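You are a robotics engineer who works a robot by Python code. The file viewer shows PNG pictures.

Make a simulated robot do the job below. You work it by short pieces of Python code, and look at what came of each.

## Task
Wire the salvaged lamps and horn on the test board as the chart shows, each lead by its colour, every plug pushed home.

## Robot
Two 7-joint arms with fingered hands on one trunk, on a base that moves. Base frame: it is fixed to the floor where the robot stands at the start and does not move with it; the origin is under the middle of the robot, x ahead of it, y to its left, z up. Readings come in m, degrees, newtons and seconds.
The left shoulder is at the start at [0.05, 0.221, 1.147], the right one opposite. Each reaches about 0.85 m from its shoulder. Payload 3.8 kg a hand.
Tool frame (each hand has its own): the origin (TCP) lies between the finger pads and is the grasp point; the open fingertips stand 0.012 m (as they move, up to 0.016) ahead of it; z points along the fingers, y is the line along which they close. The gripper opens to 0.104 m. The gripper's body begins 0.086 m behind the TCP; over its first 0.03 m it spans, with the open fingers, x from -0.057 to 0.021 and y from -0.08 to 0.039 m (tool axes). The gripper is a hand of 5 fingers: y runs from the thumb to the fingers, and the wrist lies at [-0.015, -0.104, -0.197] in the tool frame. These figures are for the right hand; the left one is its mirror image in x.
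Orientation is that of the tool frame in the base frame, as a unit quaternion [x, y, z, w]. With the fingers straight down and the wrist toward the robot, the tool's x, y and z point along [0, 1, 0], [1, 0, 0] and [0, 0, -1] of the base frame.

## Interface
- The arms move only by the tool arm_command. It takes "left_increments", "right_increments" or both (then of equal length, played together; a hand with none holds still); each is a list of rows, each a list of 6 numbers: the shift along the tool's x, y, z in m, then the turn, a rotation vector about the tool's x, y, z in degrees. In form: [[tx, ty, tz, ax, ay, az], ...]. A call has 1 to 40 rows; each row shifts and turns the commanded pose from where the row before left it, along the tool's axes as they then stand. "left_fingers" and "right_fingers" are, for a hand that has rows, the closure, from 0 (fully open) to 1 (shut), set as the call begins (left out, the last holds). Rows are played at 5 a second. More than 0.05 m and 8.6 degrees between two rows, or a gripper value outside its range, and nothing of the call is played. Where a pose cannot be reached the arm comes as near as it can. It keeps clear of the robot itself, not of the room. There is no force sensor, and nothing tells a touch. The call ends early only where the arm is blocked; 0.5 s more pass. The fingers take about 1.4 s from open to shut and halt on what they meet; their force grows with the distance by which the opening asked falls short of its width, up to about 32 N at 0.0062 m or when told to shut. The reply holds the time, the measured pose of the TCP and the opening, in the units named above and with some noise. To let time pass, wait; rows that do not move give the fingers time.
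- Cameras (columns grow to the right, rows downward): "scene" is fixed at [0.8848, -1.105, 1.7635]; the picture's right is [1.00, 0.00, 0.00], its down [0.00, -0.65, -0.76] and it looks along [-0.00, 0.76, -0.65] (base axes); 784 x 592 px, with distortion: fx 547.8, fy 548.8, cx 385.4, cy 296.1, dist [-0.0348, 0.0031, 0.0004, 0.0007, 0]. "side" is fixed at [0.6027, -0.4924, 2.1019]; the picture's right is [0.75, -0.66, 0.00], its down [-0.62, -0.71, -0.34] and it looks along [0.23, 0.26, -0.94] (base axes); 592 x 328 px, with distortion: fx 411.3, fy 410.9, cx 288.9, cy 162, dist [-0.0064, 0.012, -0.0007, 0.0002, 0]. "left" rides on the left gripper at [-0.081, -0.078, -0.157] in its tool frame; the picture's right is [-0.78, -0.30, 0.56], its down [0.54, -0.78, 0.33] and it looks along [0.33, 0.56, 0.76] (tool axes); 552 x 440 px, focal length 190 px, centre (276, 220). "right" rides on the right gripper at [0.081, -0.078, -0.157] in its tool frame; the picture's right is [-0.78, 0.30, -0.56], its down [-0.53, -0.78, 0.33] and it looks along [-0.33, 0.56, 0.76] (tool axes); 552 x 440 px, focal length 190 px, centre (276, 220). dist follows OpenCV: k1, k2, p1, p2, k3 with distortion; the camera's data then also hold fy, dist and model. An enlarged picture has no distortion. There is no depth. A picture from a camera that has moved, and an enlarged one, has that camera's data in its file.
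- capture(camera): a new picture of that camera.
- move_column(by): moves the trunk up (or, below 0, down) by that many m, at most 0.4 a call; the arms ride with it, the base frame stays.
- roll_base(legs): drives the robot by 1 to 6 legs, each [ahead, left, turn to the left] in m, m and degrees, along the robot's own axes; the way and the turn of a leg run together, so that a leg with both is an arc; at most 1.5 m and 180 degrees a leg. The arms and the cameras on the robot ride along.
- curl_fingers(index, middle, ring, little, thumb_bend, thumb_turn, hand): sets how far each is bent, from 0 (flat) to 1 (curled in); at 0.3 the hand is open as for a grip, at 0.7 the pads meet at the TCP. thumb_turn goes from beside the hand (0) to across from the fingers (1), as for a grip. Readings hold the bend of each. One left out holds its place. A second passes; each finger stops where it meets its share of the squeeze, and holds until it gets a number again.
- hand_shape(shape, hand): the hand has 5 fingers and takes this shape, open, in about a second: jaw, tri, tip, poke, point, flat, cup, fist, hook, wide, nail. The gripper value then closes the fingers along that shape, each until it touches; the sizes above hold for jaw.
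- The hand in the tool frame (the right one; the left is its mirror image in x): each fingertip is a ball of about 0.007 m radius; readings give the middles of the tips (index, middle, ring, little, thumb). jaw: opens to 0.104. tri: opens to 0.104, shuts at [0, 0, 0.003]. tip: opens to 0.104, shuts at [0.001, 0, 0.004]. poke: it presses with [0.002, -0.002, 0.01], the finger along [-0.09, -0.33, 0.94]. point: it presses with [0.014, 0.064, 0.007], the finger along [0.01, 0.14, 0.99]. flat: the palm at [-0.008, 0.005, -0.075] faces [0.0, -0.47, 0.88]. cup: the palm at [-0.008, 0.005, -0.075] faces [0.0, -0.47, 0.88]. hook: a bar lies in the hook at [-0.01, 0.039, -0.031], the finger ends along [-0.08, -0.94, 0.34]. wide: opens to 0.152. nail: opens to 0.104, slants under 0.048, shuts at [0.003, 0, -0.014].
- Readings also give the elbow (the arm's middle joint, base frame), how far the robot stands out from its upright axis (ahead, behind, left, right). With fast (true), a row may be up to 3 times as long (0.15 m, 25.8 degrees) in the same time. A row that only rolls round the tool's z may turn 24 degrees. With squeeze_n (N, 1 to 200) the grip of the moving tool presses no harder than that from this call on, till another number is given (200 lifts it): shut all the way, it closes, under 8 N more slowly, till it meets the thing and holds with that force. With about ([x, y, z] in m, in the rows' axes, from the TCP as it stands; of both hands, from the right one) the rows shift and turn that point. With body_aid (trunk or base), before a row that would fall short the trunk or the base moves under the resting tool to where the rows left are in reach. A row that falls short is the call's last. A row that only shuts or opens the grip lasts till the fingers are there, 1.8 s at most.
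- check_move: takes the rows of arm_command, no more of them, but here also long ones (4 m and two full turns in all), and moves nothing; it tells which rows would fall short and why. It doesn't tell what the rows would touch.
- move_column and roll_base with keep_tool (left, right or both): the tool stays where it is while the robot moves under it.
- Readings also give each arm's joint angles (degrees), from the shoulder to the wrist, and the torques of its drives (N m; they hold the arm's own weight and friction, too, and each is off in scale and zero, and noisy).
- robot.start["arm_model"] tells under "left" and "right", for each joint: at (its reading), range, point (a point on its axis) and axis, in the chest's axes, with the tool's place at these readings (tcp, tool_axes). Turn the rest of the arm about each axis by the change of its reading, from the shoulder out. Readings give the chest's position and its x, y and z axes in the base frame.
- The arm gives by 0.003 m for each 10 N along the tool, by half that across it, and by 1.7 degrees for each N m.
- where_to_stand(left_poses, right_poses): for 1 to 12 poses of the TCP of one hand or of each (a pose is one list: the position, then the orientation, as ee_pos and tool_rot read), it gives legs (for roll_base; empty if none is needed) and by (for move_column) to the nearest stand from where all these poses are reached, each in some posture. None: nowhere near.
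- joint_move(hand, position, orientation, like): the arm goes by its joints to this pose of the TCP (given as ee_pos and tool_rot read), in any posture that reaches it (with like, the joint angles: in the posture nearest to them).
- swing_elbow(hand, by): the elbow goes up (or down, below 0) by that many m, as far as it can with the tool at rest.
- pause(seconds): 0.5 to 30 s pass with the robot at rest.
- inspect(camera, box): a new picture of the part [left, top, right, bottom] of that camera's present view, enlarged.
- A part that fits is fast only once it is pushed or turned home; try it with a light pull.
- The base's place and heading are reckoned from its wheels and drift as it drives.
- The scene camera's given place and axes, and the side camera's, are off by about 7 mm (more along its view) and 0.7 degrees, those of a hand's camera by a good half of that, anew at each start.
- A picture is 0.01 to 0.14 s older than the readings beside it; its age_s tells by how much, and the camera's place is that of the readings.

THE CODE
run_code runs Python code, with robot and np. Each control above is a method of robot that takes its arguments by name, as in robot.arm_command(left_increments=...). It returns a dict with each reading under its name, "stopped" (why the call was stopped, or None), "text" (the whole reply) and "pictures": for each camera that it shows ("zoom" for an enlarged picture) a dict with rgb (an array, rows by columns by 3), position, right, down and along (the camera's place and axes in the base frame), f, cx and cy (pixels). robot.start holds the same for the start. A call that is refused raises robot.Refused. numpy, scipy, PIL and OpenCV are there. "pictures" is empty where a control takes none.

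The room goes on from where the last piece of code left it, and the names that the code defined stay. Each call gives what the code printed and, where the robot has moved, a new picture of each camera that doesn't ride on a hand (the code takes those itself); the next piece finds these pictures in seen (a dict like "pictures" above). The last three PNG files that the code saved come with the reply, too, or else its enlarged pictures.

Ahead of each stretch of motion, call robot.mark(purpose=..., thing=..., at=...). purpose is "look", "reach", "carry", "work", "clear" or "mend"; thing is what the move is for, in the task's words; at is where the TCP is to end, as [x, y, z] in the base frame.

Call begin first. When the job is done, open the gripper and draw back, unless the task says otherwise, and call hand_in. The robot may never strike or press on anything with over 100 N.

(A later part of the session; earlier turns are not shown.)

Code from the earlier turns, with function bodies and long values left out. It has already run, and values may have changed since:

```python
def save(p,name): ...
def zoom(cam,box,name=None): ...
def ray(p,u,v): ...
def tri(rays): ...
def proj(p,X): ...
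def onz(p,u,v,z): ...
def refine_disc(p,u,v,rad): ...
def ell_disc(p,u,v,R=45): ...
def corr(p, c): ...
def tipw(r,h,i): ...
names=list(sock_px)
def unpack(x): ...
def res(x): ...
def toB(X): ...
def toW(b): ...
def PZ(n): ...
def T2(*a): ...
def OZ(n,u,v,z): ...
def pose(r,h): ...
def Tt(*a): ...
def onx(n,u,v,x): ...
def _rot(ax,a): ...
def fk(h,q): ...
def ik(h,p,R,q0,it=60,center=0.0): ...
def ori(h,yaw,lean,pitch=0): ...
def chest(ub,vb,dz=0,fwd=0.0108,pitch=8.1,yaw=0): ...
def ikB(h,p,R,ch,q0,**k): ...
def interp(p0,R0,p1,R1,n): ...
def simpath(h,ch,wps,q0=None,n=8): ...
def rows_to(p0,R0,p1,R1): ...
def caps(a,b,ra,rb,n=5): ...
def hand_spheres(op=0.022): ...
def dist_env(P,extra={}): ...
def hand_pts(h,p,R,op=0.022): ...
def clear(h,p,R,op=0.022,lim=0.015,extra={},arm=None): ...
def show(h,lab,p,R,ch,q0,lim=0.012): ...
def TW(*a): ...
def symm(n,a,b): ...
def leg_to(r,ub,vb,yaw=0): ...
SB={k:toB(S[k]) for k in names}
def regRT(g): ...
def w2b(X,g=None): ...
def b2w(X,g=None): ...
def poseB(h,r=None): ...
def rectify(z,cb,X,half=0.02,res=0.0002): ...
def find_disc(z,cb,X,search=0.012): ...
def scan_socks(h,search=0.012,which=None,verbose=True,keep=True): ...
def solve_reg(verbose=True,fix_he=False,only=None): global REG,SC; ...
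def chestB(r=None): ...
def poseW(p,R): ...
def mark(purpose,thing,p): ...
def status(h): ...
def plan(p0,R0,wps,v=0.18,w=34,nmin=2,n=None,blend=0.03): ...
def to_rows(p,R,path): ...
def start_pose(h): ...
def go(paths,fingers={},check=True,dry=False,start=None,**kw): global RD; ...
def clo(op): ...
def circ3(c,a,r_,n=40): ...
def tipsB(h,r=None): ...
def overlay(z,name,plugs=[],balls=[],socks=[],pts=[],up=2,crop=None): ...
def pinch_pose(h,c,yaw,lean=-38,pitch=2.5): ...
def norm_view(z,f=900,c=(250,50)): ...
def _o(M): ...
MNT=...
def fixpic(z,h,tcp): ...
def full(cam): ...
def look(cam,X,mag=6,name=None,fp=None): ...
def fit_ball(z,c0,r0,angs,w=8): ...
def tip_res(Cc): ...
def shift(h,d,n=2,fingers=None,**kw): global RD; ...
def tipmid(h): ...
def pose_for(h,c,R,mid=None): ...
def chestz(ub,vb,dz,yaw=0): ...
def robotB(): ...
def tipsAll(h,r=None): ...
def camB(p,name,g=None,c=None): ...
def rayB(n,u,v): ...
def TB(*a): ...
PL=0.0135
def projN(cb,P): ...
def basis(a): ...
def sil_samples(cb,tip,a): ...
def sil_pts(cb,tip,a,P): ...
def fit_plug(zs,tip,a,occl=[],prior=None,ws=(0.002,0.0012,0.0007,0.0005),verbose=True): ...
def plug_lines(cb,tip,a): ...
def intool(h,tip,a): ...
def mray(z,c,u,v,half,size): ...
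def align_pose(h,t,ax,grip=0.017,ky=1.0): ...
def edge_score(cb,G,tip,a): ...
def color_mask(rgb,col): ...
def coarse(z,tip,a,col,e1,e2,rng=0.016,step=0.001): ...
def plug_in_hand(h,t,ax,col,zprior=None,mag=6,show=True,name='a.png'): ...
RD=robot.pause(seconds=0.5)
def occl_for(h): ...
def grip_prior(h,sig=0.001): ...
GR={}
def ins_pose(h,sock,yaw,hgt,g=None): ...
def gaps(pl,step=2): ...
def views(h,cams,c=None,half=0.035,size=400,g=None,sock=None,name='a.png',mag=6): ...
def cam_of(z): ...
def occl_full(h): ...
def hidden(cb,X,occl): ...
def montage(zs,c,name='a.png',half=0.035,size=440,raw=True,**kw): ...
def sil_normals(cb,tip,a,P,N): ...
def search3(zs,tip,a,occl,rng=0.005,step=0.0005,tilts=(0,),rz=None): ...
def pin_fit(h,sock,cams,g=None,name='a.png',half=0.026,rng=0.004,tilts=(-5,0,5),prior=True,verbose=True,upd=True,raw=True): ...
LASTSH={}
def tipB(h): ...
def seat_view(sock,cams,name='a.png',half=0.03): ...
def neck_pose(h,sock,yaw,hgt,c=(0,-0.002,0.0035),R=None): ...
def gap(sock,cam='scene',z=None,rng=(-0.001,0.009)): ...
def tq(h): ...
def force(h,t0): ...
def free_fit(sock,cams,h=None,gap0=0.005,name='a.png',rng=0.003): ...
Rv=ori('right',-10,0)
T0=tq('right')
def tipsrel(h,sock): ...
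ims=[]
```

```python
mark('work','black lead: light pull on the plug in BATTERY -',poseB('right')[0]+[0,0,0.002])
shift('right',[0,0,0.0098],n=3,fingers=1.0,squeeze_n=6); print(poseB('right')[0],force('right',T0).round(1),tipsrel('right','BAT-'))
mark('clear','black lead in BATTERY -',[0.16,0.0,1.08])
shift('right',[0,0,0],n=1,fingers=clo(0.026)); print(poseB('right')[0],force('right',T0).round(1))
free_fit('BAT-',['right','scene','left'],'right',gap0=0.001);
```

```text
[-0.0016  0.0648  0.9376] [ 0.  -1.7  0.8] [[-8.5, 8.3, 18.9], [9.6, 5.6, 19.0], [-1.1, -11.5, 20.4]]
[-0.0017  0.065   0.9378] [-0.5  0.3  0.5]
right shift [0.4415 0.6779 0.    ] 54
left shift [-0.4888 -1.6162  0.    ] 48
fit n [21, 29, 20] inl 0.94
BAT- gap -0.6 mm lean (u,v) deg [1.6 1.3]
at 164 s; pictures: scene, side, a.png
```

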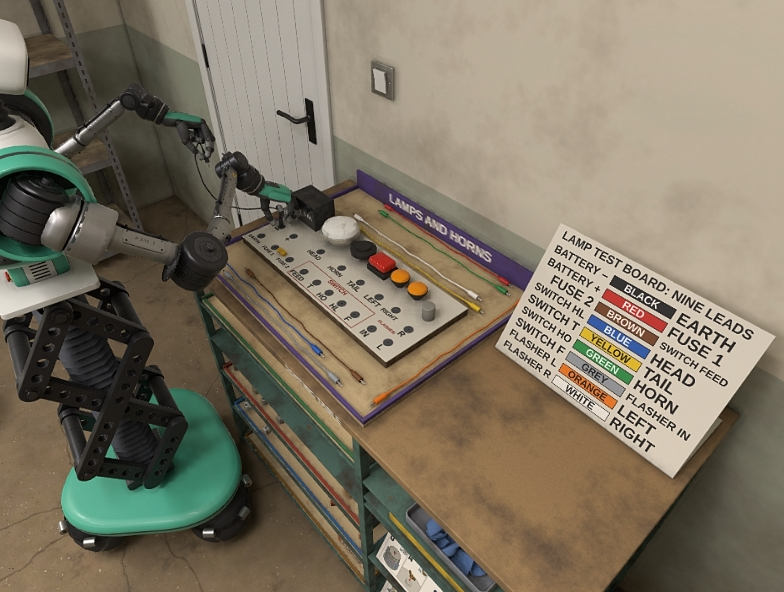

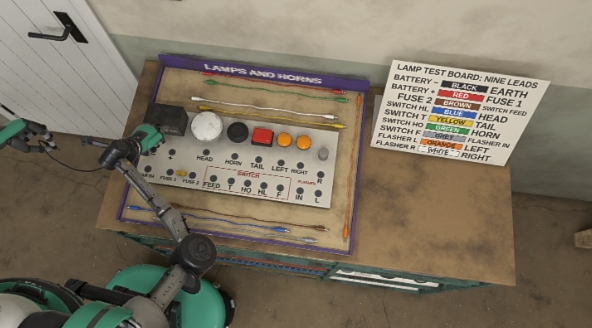

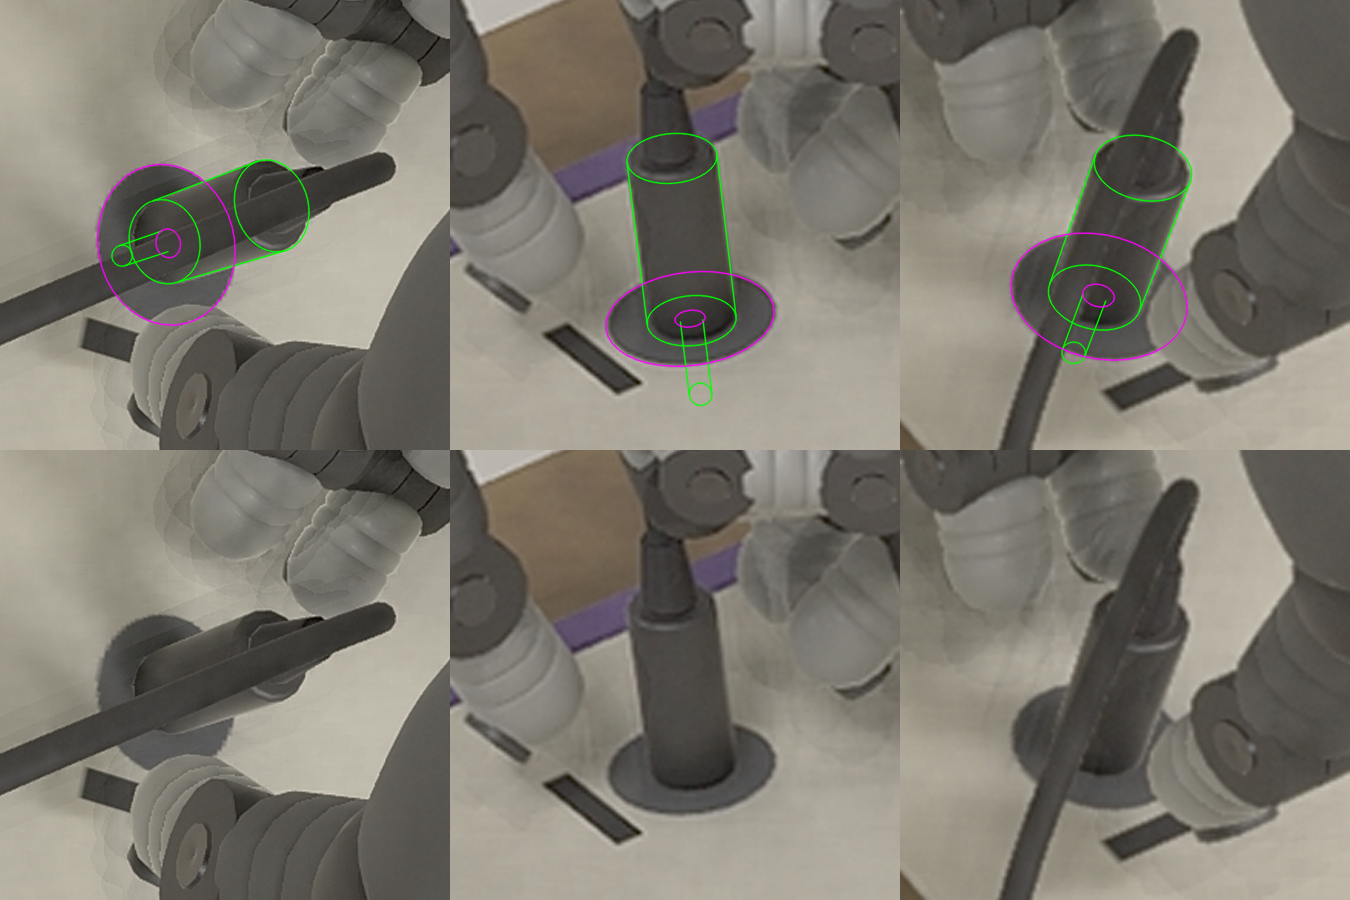

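```python
mark('work','black lead: light pull on the plug in BATTERY -',poseB('right')[0]+[0,0,0.002])
shift('right',[0,0,0],n=1,fingers=1.0,squeeze_n=4); T0=tq('right'); p0=poseB('right')[0]
shift('right',[0,0,0.0028],n=2); print(poseB('right')[0]-p0,force('right',T0).round(1))
free_fit('BAT-',['right','scene','left'],'right',gap0=0.001,name=None);
mark('clear','black lead in BATTERY -',[0.17,0.0,1.05])
shift('right',[0,0,-0.001],n=1,fingers=clo(0.028))
p,R=poseB('right')
go({'right':[(p+[0.004,-0.002,0.045],R),(p+[0.05,-0.01,0.085],ori('right',0,-8)),([0.17,0.0,1.04],ori('right',0,-25))]},v=0.12); status('right')
free_fit('BAT-',['right','scene','left','side'],None,gap0=0.001);
z=look('scene',[-0.1,0.02,1.0],4,'s33')
```

```text
[-0.0009  0.0009  0.0001] [ 1.  -0.9 -3.6]
left shift [-0.4069 -1.6367  0.    ] 52
fit n [14, 17, 13] inl 0.88
BAT- gap 0.1 mm lean (u,v) deg [ 5.  -1.4]
right p [ 0.1721 -0.0005  1.0389] q [30.7, 55.9, -28.6, 112.3, 63.6, -61.4, 38.8] elb [ 0.407 -0.391  1.141] op 0.0274 tips [0.0086, 0.0214, 0.004] [-0.0001, -0.0225, 0.0039] stop None
right shift [0.4354 1.1059 0.    ] 72
left shift [-0.5835 -1.6945  0.    ] 69
fit n [31, 4, 25, 26] inl 0.97
BAT- gap -0.4 mm lean (u,v) deg [-1.   0.4]
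at 170 s; pictures: scene, side, a.png, s33.png
```

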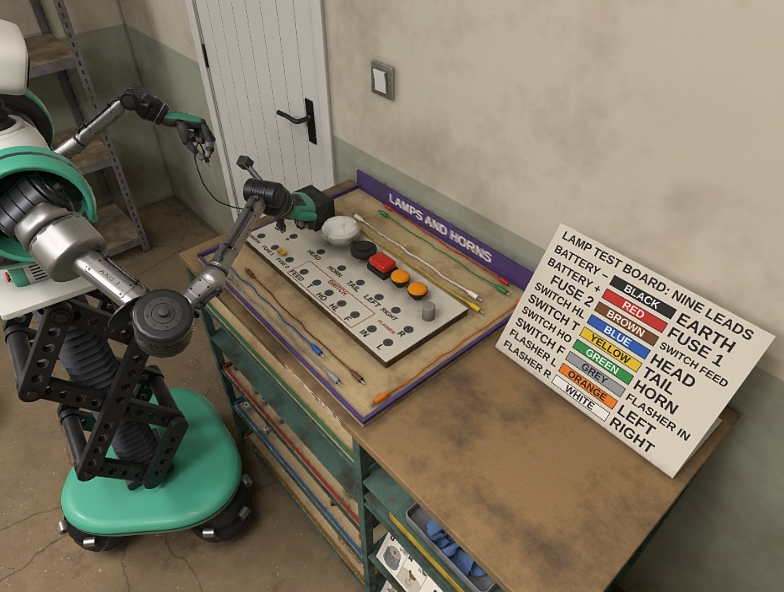

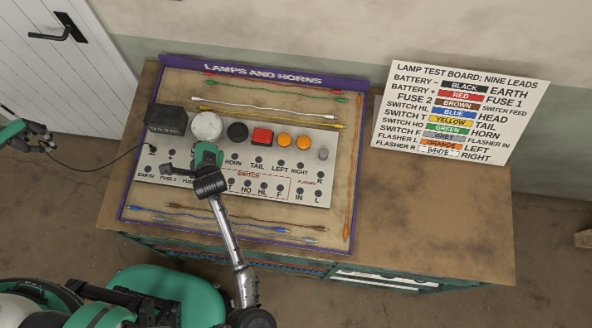

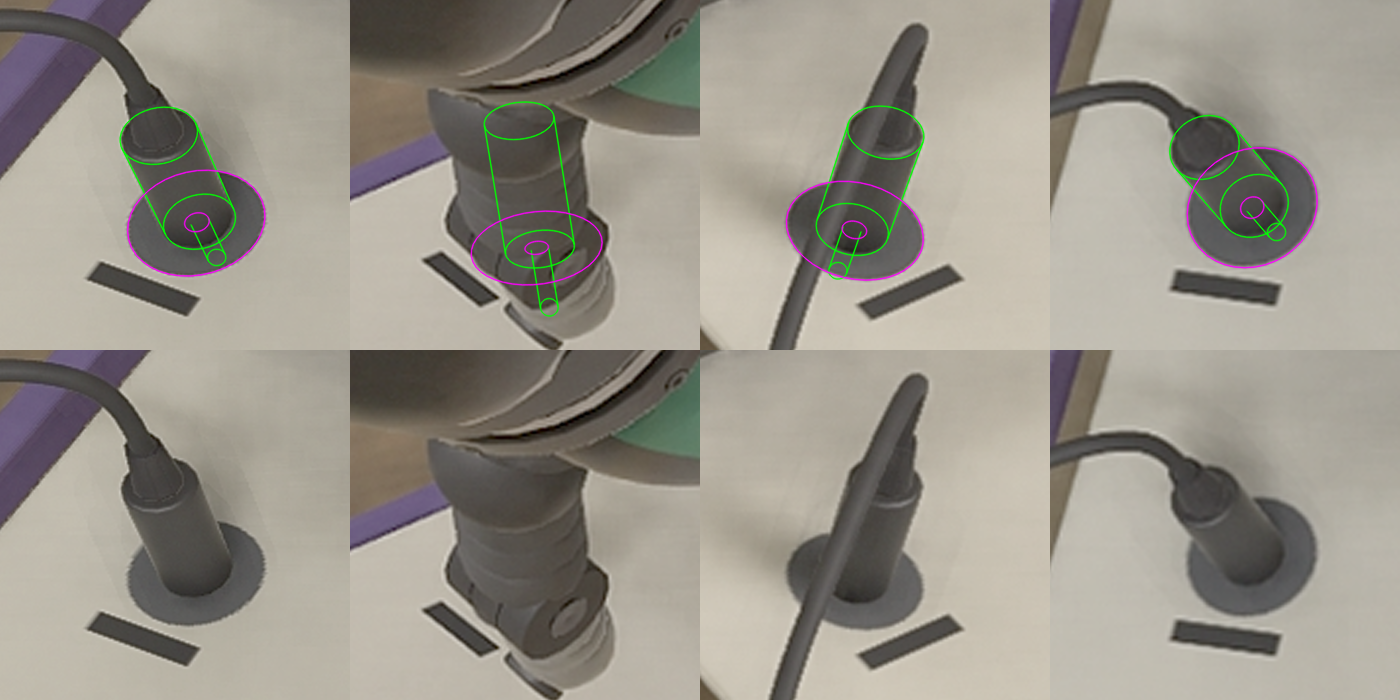

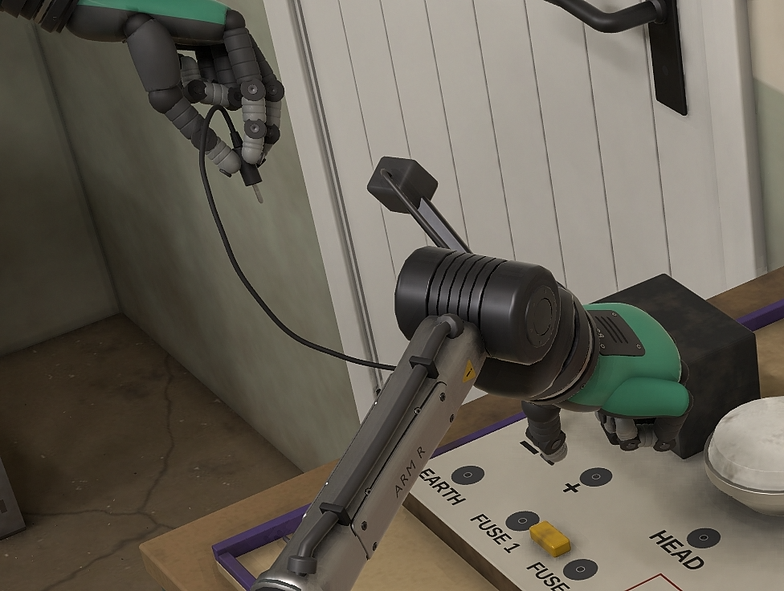

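```python
GR['left']=(np.array([0.008,-0.003,0.033]),np.array([0.25,-0.08,0.965])); LASTSH.clear()
print(RD['left_fingertips'])
tip,a,zs=pin_fit('left',None,['left','right','scene','side'],rng=0.006,tilts=(-8,-4,0,4,8))
```

```text
[[-0.0078, 0.0034, 0.0029], [0.0086, 0.0081, 0.0038], [0.0248, -0.0043, -0.0663], [0.0371, -0.0057, -0.0709], [-0.0002, -0.0118, 0.0028]]
fit n [8, 38, 21] inl 0.95
left tip [ 6.2 -2.6 35.7] axis [ 0.06  -0.063  0.996] tilt 5.0 at tips xy [ 4.2 -0.5] grip from front 18.8 | board tip [-0.202  -0.0199  1.0467] axis [ 0.437 -0.026 -0.899]
at 170 s; pictures: a.png
```

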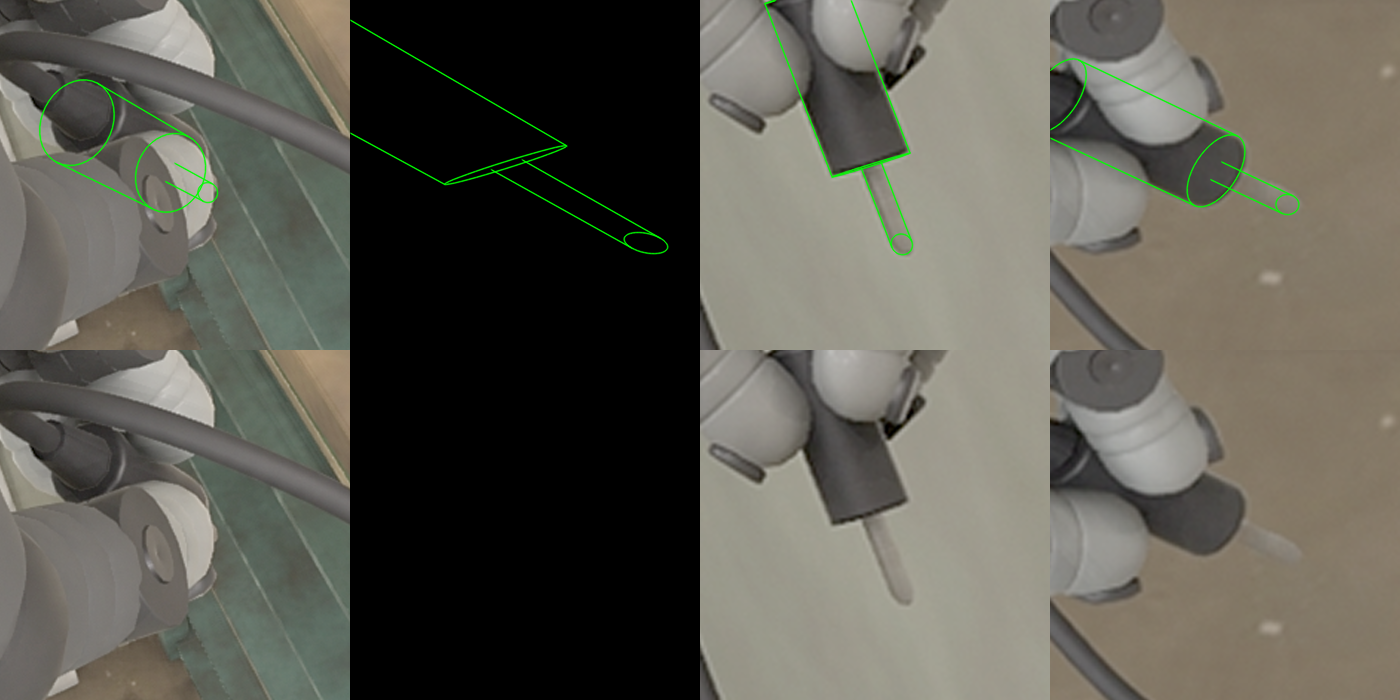

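```python
GR['left']=(np.array([0.005,-0.0035,0.0352]),np.array([0.07,-0.06,0.996]))
hv=ins_pose('left','EARTH',-45,0.012)
mark('carry','black lead to EARTH',ins_pose('left','EARTH',-45,-0.0135)[0])
ok=go({'left':[([-0.07,-0.03,1.06],ori('left',-35,-10)),(hv[0]+[0,0,0.035],hv[1]),hv]},fingers={'left':1.0},squeeze_n=8,v=0.11); status('left'); print(RD['left_fingertips'])
tip,a,zs=pin_fit('left','EARTH',['left','right','scene','side'],rng=0.004)
z=look('scene',[-0.05,-0.03,0.95],4,'s34')
```

```text
left p [ 0.0033 -0.001   0.9635] q [36.4, 23.5, -46.3, 103.6, 37.6, -68.5, 13.2] elb [-0.354 -0.255  1.065] op 0.0026 tips [-0.0078, 0.0034, 0.0029] [-0.0002, -0.0118, 0.0028] stop None
[[-0.0078, 0.0034, 0.0029], [0.0083, 0.0075, 0.0053], [0.0248, -0.0043, -0.0663], [0.0371, -0.0057, -0.0709], [-0.0002, -0.0118, 0.0028]]
fit n [11, 4, 22, 7] inl 0.94
left tip [ 4.9 -2.3 34.9] axis [ 0.091 -0.05   0.995] tilt 6.0 at tips xy [ 2.  -0.7] grip from front 18.1 | board tip [0.0017 0.0007 0.9283] axis [-0.001  0.026 -1.   ]
  pin - socket (mm) [ 2.84  0.81 13.69] tilt 1.5
at 173 s; pictures: scene, side, a.png, s34.png
```

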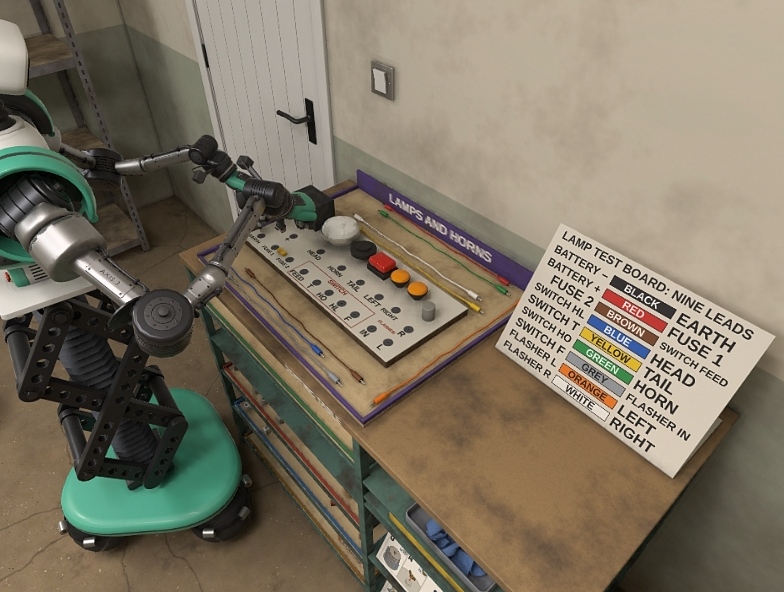

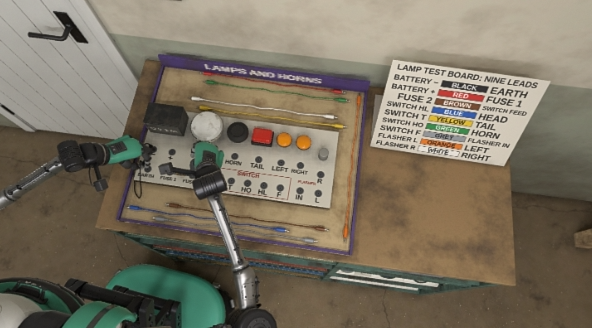

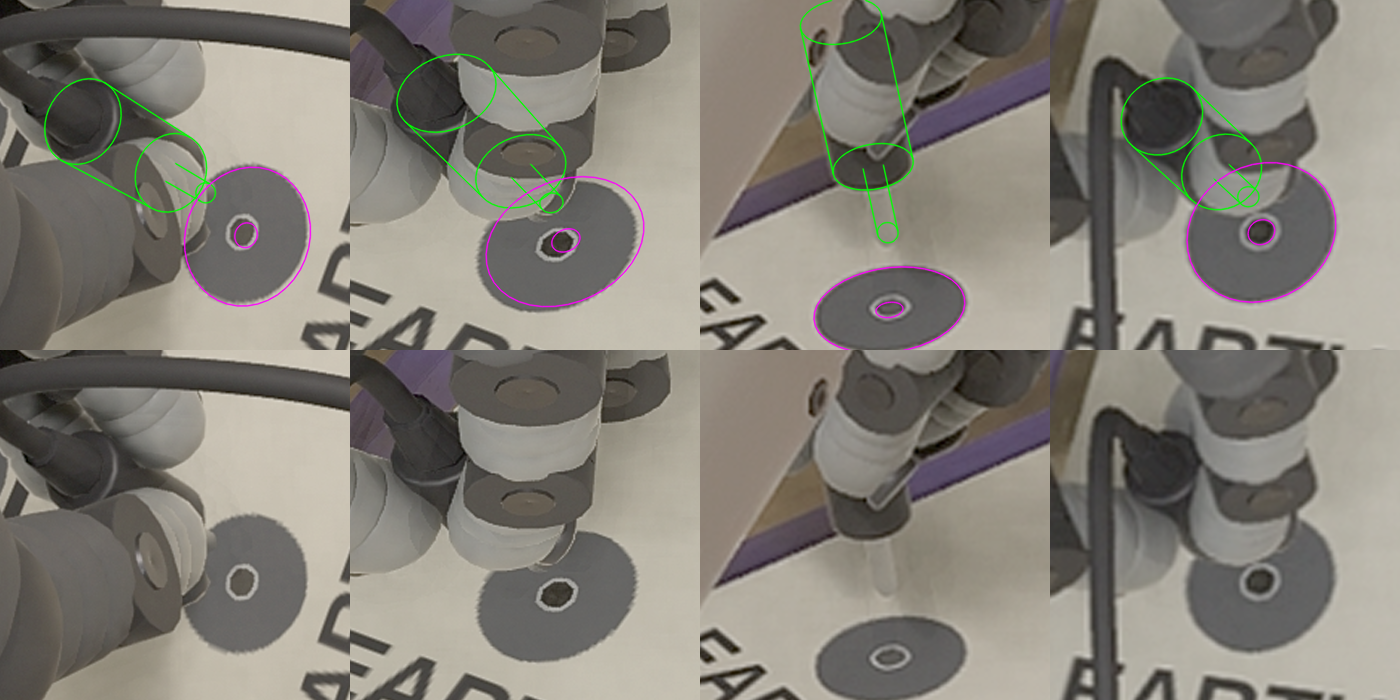

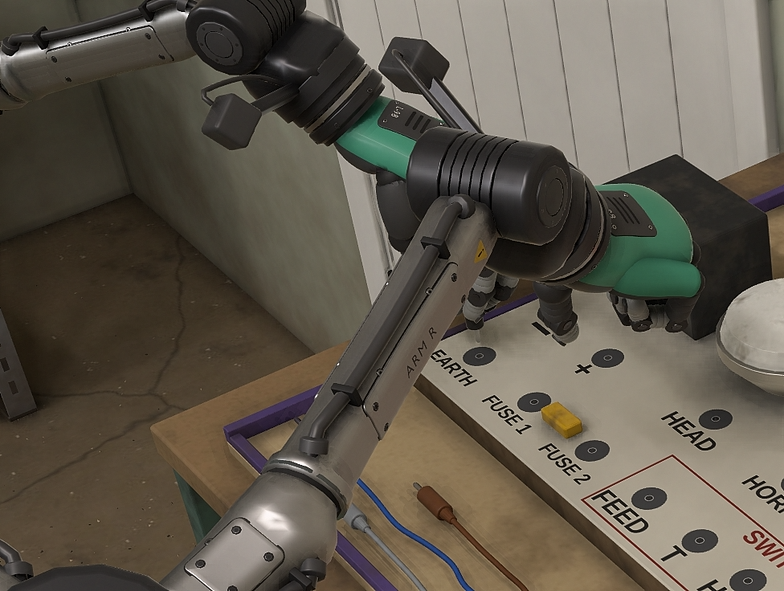

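```python
def disc_shift(z,X,search=0.003):
    f=find_disc(z,cam_of(z),X,search)
    if f is None or f[2]<42 or abs(f[3]-0.0112)>0.0004 or np.linalg.norm(f[0]-X)>0.003: return None
    return X-f[0],f[2]
def tied_look(k,c,sock,mag=6,verbose=True):
    z=look(k,c,mag)
    if k in MNT and sock:
        s=disc_shift(z,SB[sock])
        if s is None:
            for o in sorted(names,key=lambda n:np.linalg.norm(SB[n]-SB[sock]))[1:4]:
                z2=look(k,SB[o],5); s=disc_shift(z2,SB[o])
                if s is not None and s[1]>=60: break
                s=None
        if s is not None:
            z['shift']=s[0]
            if verbose: print(k,(s[0][:2]*1e3).round(1),s[1],end='; ')
    return z
def pin_fit(h,sock,cams,g=None,name='a.png',half=0.026,rng=0.004,tilts=(-5,0,5),prior=True,verbose=True,upd=True,raw=True,zsig=None):
    p,R=poseB(h); t,ax=g or GR[h]; tip,a=p+R@t,R@ax
    c=tip-a*0.014; cz=c if sock is None else (c*0.7+SB[sock]*0.3)
    zs=[tied_look(k,cz,sock,6 if k!=h else 5,verbose) for k in cams]
    OC=[np.r_[o[:3],o[3]-0.001] for o in occl_full(h)]
    if rng: tip,a,sc=search3(zs,tip,a,OC,rng,tilts=tilts,rz=None if zsig is None else 0.001)
    gp=grip_prior(h,0.002)
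    def pr(tt,aa): return np.r_[gp(tt,aa) if prior else [],[((R.T@(tt-p))[2]-t[2])/zsig] if zsig else []]
    tip,a=fit_plug(zs,tip,a,occl=OC,prior=pr,ws=(0.0007,0.0005,0.0005),verbose=verbose)
    gg=intool(h,tip,a)
    if upd: GR[h]=gg
    if sock: print('  pin - socket (mm)',((tip-SB[sock])*1e3).round(2),'lean (u,v)',np.degrees(-a[:2]).round(1))
    if name: montage(zs,tip-a*0.012,name=name,half=half,size=min(400,1400//len(zs)),plugs=[(tip,a)],socks=[SB[sock]] if sock else [],raw=raw)
    return tip,a,zs
tip,a,zs=pin_fit('left','EARTH',['left','right','scene','side'],rng=0.002,tilts=(-3,0,3),zsig=0.0005)
```

```text
left [-0.2 -0.7] 70; right [0.6 1.2] 73; fit n [10, 7, 25, 8] inl 0.95
left tip [ 4.2 -2.6 35.2] axis [ 0.055 -0.07   0.996] tilt 5.1 at tips xy [ 2.5 -0.4] grip from front 18.3 | board tip [ 0.0019 -0.      0.928 ] axis [ 0.009 -0.014 -1.   ]
  pin - socket (mm) [ 3.03  0.1  13.39] lean (u,v) [-0.5  0.8]
at 173 s; pictures: a.png
```

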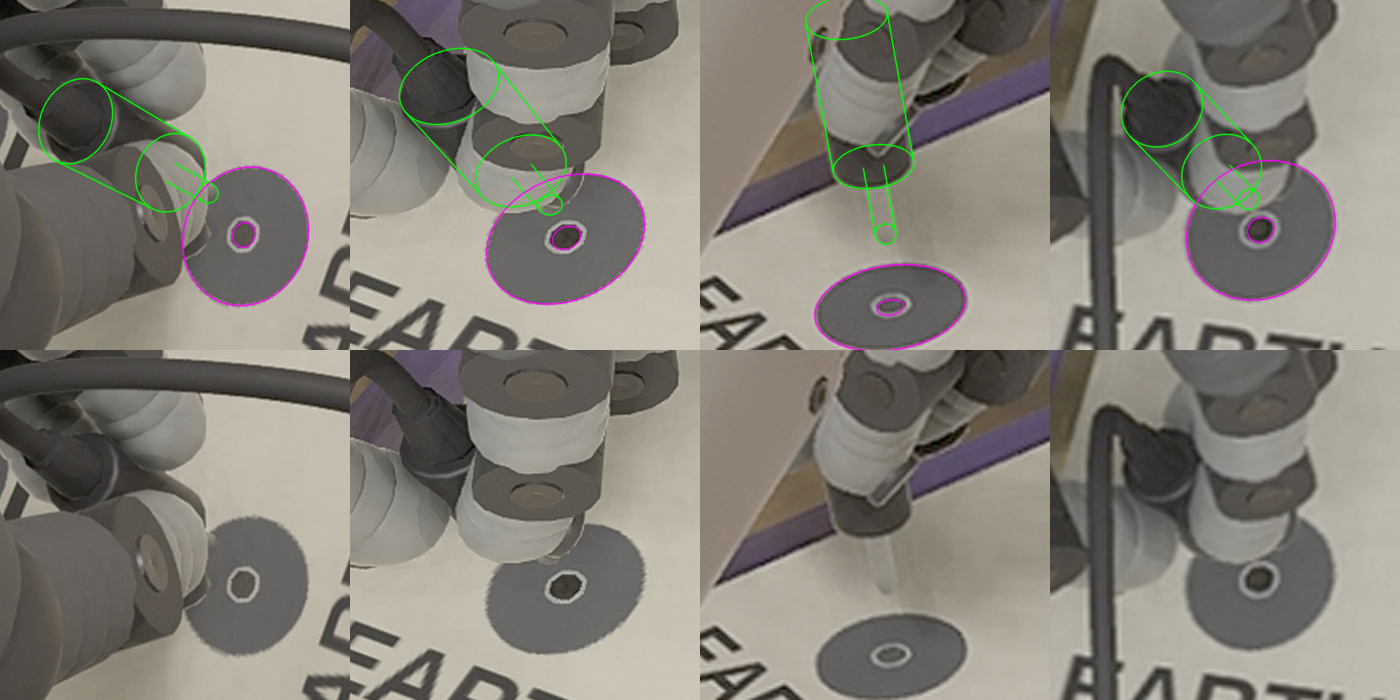

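```python
def center(h,sock,yaw,hgt=0.0015,v=0.02):
    go({h:[ins_pose(h,sock,yaw,hgt)]},v=v,w=8,check=False); e=tipB(h)[0]-SB[sock]; print('by readings',(e*1e3).round(2))
mark('work','black lead into EARTH',ins_pose('left','EARTH',-45,-0.0135)[0])
center('left','EARTH',-45,0.002)
tip,a,zs=pin_fit('left','EARTH',['left','right','scene','side'],rng=0.002,tilts=(-3,0,3),zsig=0.0005,half=0.022)
```

```text
by readings [-0.07 -1.06  2.22]
left [1.1 0.2] 57; right [0.5 1.1] 61; fit n [9, 6, 28, 5] inl 0.95
left tip [ 3.8 -1.1 35.3] axis [ 0.045 -0.074  0.996] tilt 5.0 at tips xy [2.4 1.2] grip from front 18.4 | board tip [ 0.0001 -0.0004  0.9169] axis [ 0.004 -0.017 -1.   ]
  pin - socket (mm) [ 1.28 -0.26  2.24] lean (u,v) [-0.2  1. ]
at 174 s; pictures: scene, side, a.png
```

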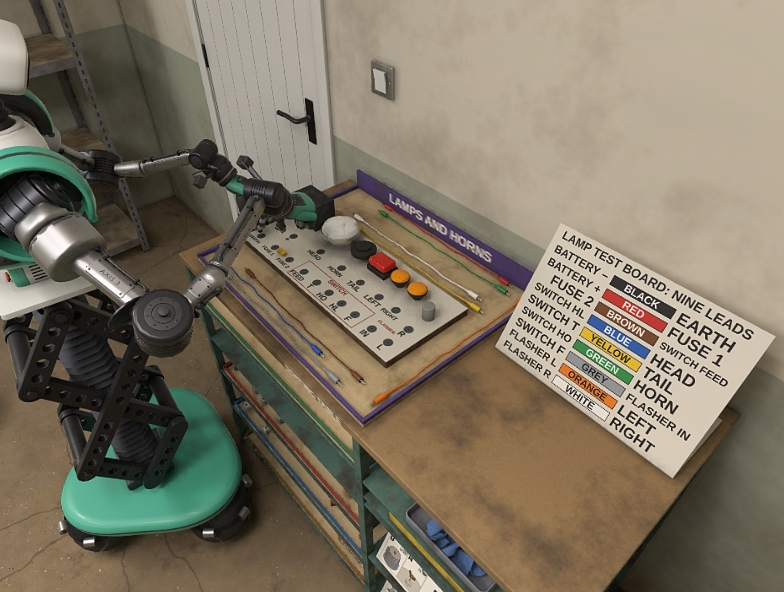

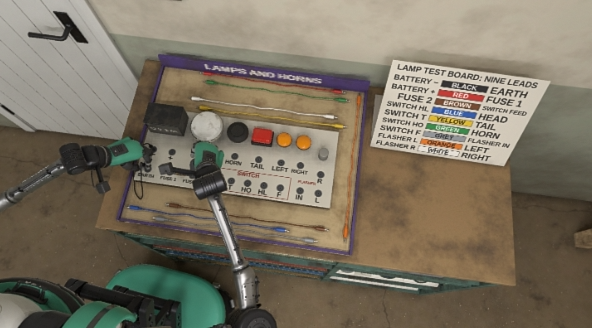

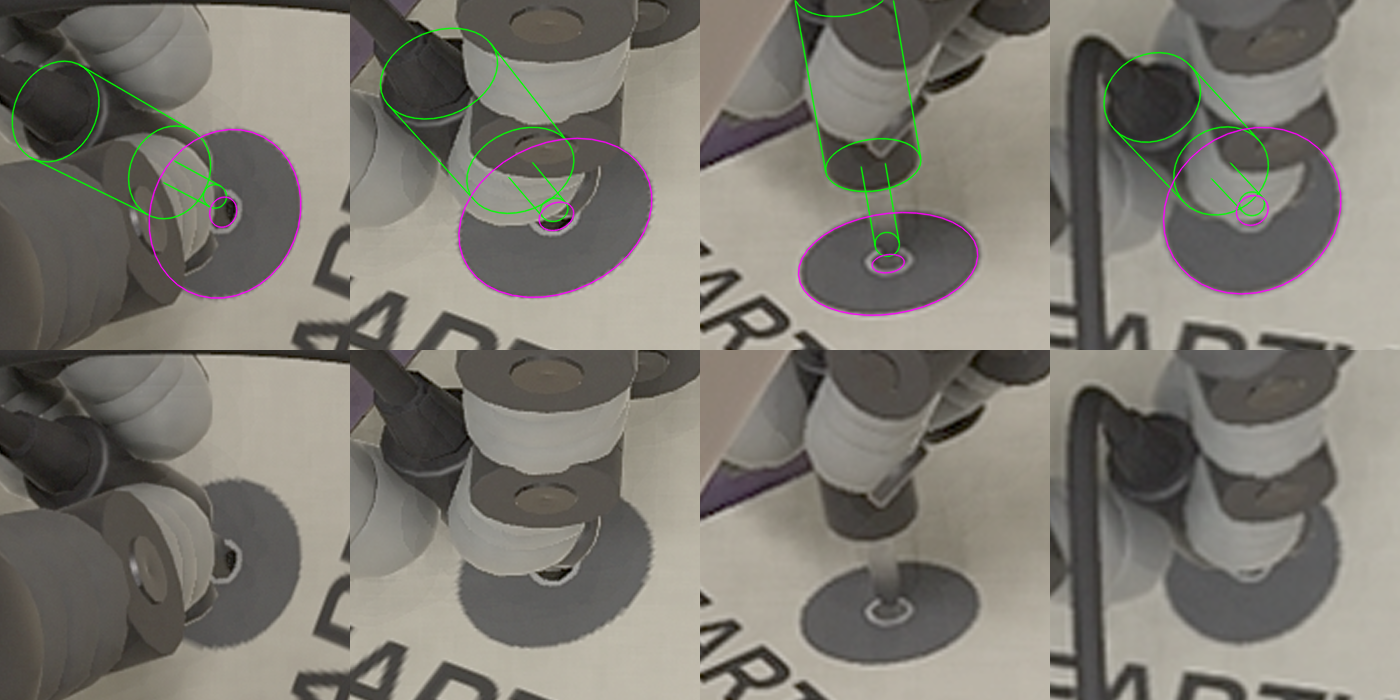

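```python
def path_rel(h,ds,fingers=None,**kw):
    global RD
    p,R=poseB(h); rows=[[float(a) for a in R.T@np.array(d,float)]+[0,0,0] for d in ds]
    a={h+'_increments':rows}
    if fingers is not None: a[h+'_fingers']=float(fingers)
    RD=robot.arm_command(**a,**kw)
    if RD['stopped']: print('STOP',RD['stopped'])
T0=tq('left'); e=tip-SB['EARTH']; p0=poseB('left')[0]
path_rel('left',[[-e[0],-e[1],-0.0005],[0,0,-0.001],[0,0,-0.002],[0,0,-0.0025],[0,0,-0.0025]])
print(((poseB('left')[0]-p0)*1e3).round(1),force('left',T0).round(1),tipsrel('left','EARTH'))
free_fit('EARTH',['left','right','scene','side'],'left',gap0=0.008);
```

```text
[-0.8  0.4 -6.5] [-1.1 -1.5  4.6] [[9.1, -4.9, 29.0], [0.3, 10.6, 27.2], [-6.5, -9.3, 27.1]]
left shift [0.5098 0.5102 0.    ] 55
right shift [0.5406 1.0712 0.    ] 63
fit n [7, 16, 3] inl 0.97
EARTH gap 10.1 mm lean (u,v) deg [-3.3  1.4]
at 176 s; pictures: scene, side, a.png
```

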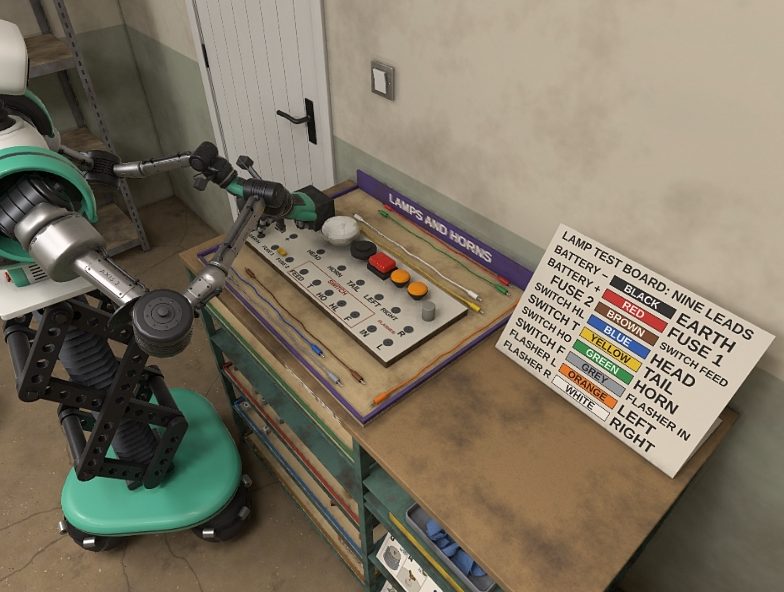

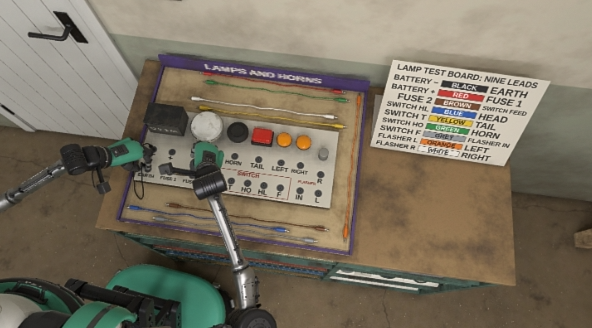

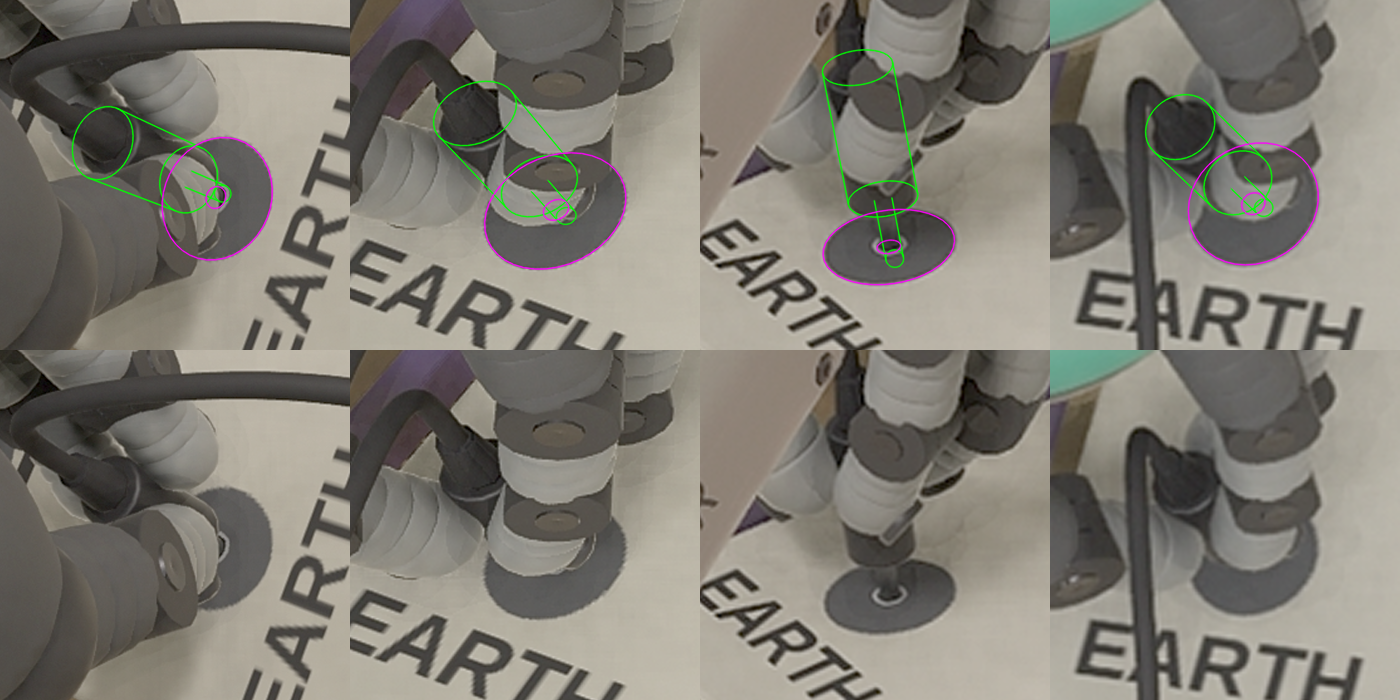

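```python
def step(h,sock,d,cams,gap0,name=None,**kw):
    p0=poseB(h)[0]; shift(h,d,n=3,**kw); F=force(h,T0)
    print('moved',((poseB(h)[0]-p0)*1e3).round(1),'F',F.round(1),tipsrel(h,sock))
    g,a=free_fit(sock,cams,h,gap0=gap0,name=name); return g,a,F
g,a,F=step('left','EARTH',[0.0007,-0.0003,-0.007],['left','right','scene','side'],0.006,fingers=1.0,squeeze_n=10,name='a.png')
```

```text
moved [ 1.1 -0.8 -5.1] F [-2.3 -2.2  9.4] [[10.5, -5.5, 24.1], [2.2, 8.9, 21.9], [-5.5, -10.0, 22.0]]
right shift [-0.2184  0.4476  0.    ] 53
fit n [6, 2, 16, 5] inl 0.89
EARTH gap 5.0 mm lean (u,v) deg [0.3 2.6]
at 177 s; pictures: scene, side, a.png
```

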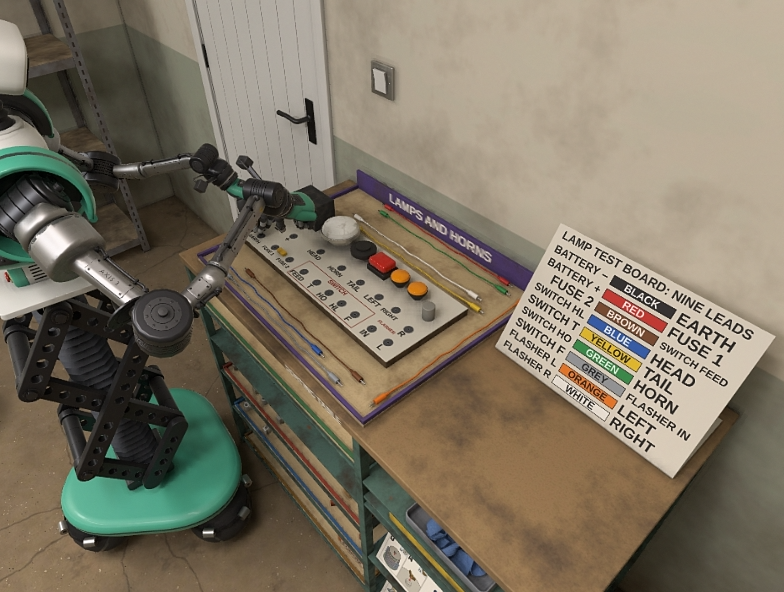

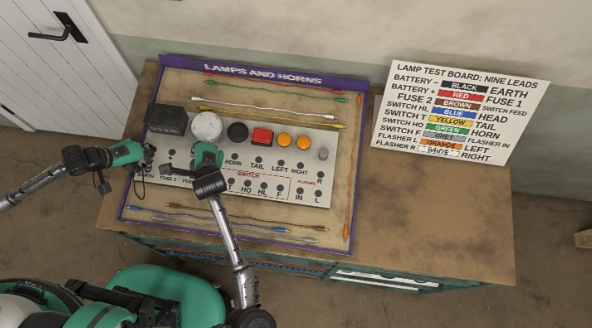

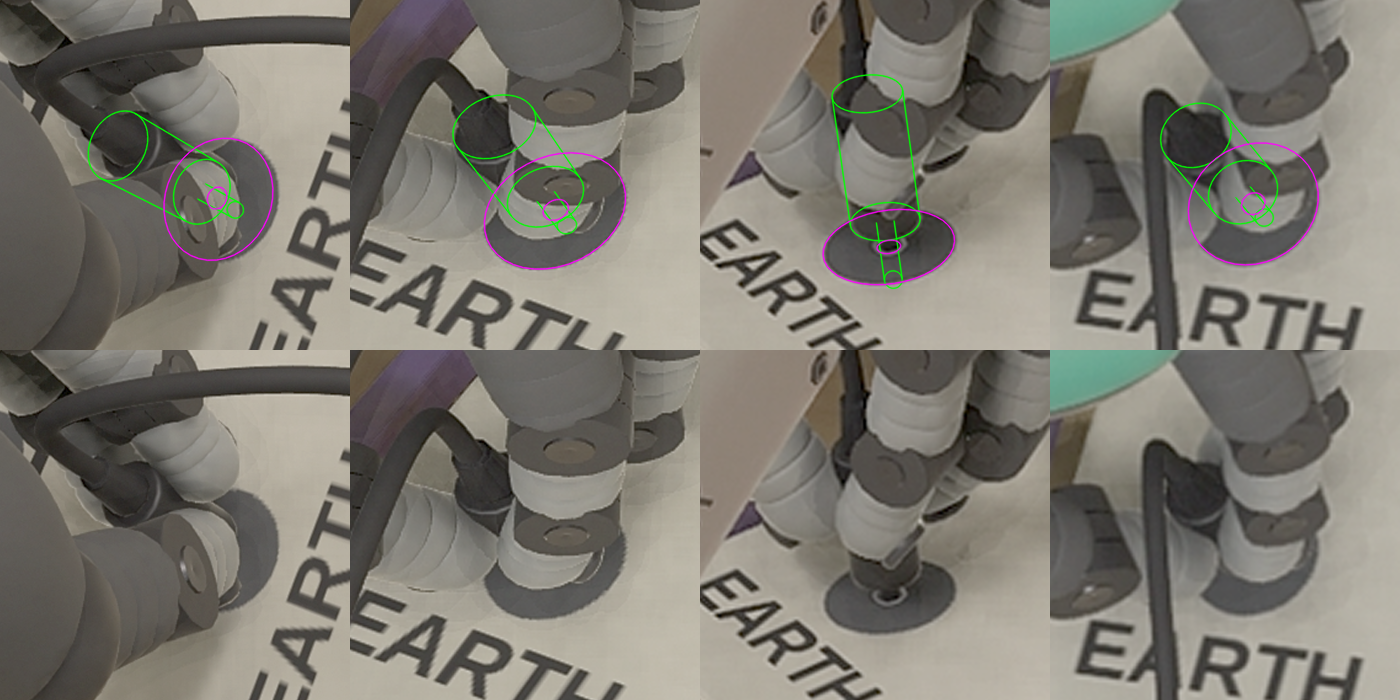

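```python
g,a,F=step('left','EARTH',[-0.0009,-0.0012,-0.006],['left','right','scene','side'],0.002)
g,a,F=step('left','EARTH',[F[0]*0.0003,F[1]*0.0003,-0.003],['left','right','scene','side'],0.001,name='a.png')
```

```text
moved [-0.2  0.8 -5.7] F [-3.7 -3.9 13.9] [[10.2, -4.6, 18.4], [2.0, 9.8, 16.3], [-5.7, -9.1, 16.2]]
fit n [4, 2, 8, 2] inl 0.91
EARTH gap -0.4 mm lean (u,v) deg [-1.7  6.1]
moved [ 0.2 -1.  -0.6] F [ 0.   1.4 15.7] [[10.5, -5.6, 17.8], [2.2, 8.8, 15.7], [-4.7, -10.6, 16.1]]
fit n [7, 3, 8, 4] inl 0.83
EARTH gap 0.4 mm lean (u,v) deg [0. 2.]
at 179 s; pictures: scene, side, a.png
```

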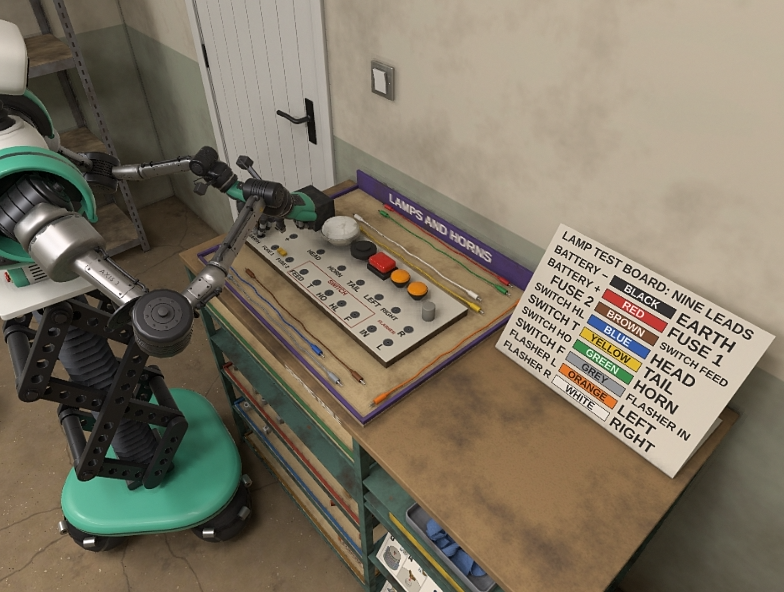

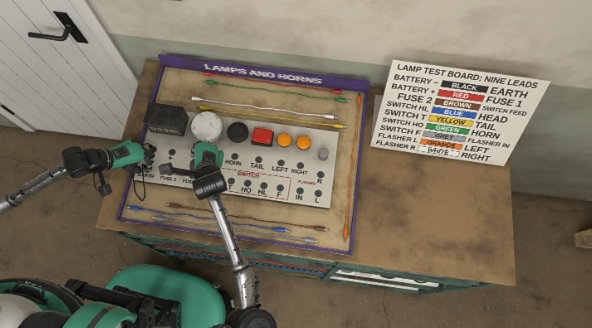

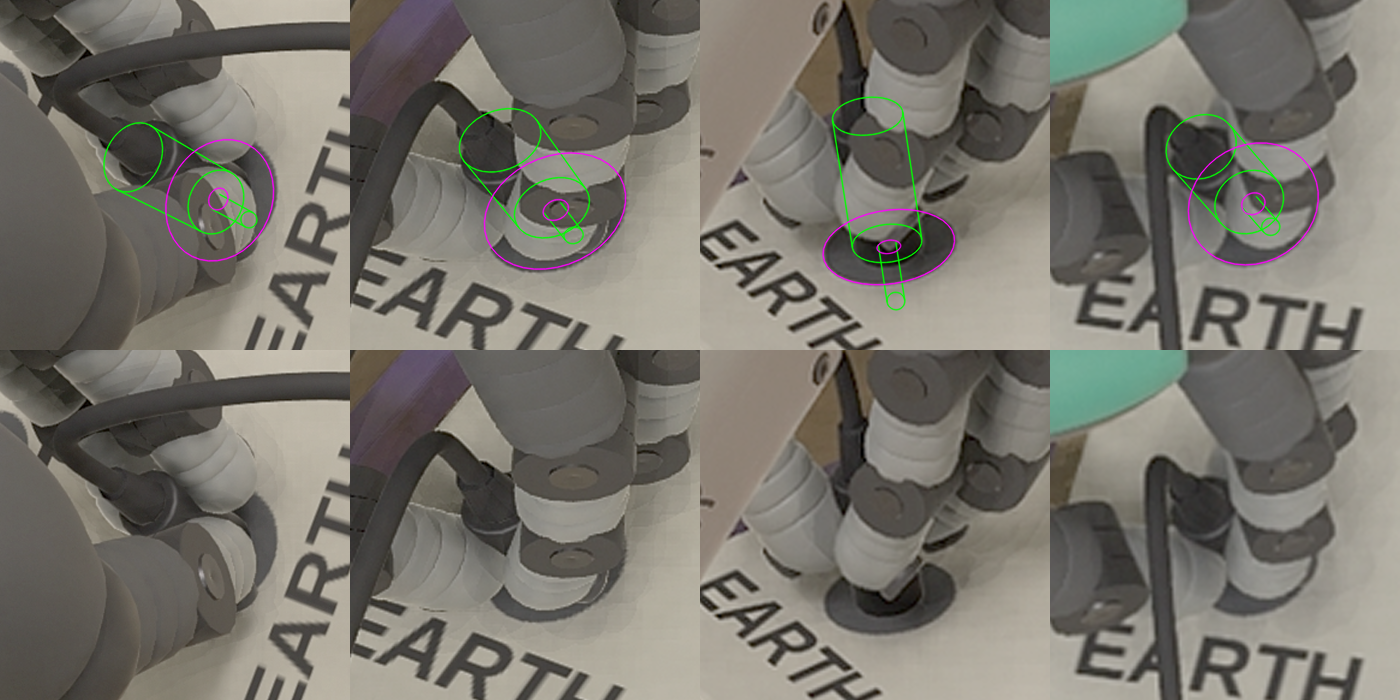

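```python
mark('work','black lead: light pull on the plug in EARTH',poseB('left')[0]+[0,0,0.002])
p0=poseB('left')[0]; shift('left',[0,0,0.009],n=3,fingers=1.0,squeeze_n=6); print(((poseB('left')[0]-p0)*1e3).round(1),force('left',T0).round(1))
free_fit('EARTH',['left','right','scene','side'],'left',gap0=0.001,name=None)
mark('clear','black lead in EARTH',[-0.17,0.02,1.08])
shift('left',[0,0,-0.001],n=1,fingers=clo(0.028))
p,R=poseB('left')
go({'left':[(p+[-0.003,0.002,0.05],R),(p+[-0.05,0.02,0.10],ori('left',-30,-8)),([-0.17,0.02,1.08],ori('left',0,-22))]},v=0.12); status('left')
free_fit('EARTH',['right','scene','left','side'],None,gap0=0.001);
z=look('side',[0.0,-0.03,0.92],3,'d35')
```

```text
[-0.9  0.5  1. ] [ 2.3  3.3 -0.5]
fit n [6, 2, 8, 2] inl 0.92
EARTH gap -1.1 mm lean (u,v) deg [ 4.  -0.5]
left p [-0.1706  0.0207  1.0796] q [26.3, 37.6, -16.0, 122.2, 41.2, -85.5, 48.3] elb [-0.433 -0.299  1.072] op 0.0294 tips [-0.009, 0.0204, 0.0042] [-0.0005, -0.0219, 0.0034] stop None
right shift [0.2886 0.9776 0.    ] 72
left shift [-0.2544 -0.3769  0.    ] 74
fit n [27, 28, 23, 27] inl 0.98
EARTH gap -0.3 mm lean (u,v) deg [-0.4 -1.1]
at 183 s; pictures: scene, side, a.png, d35.png
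```

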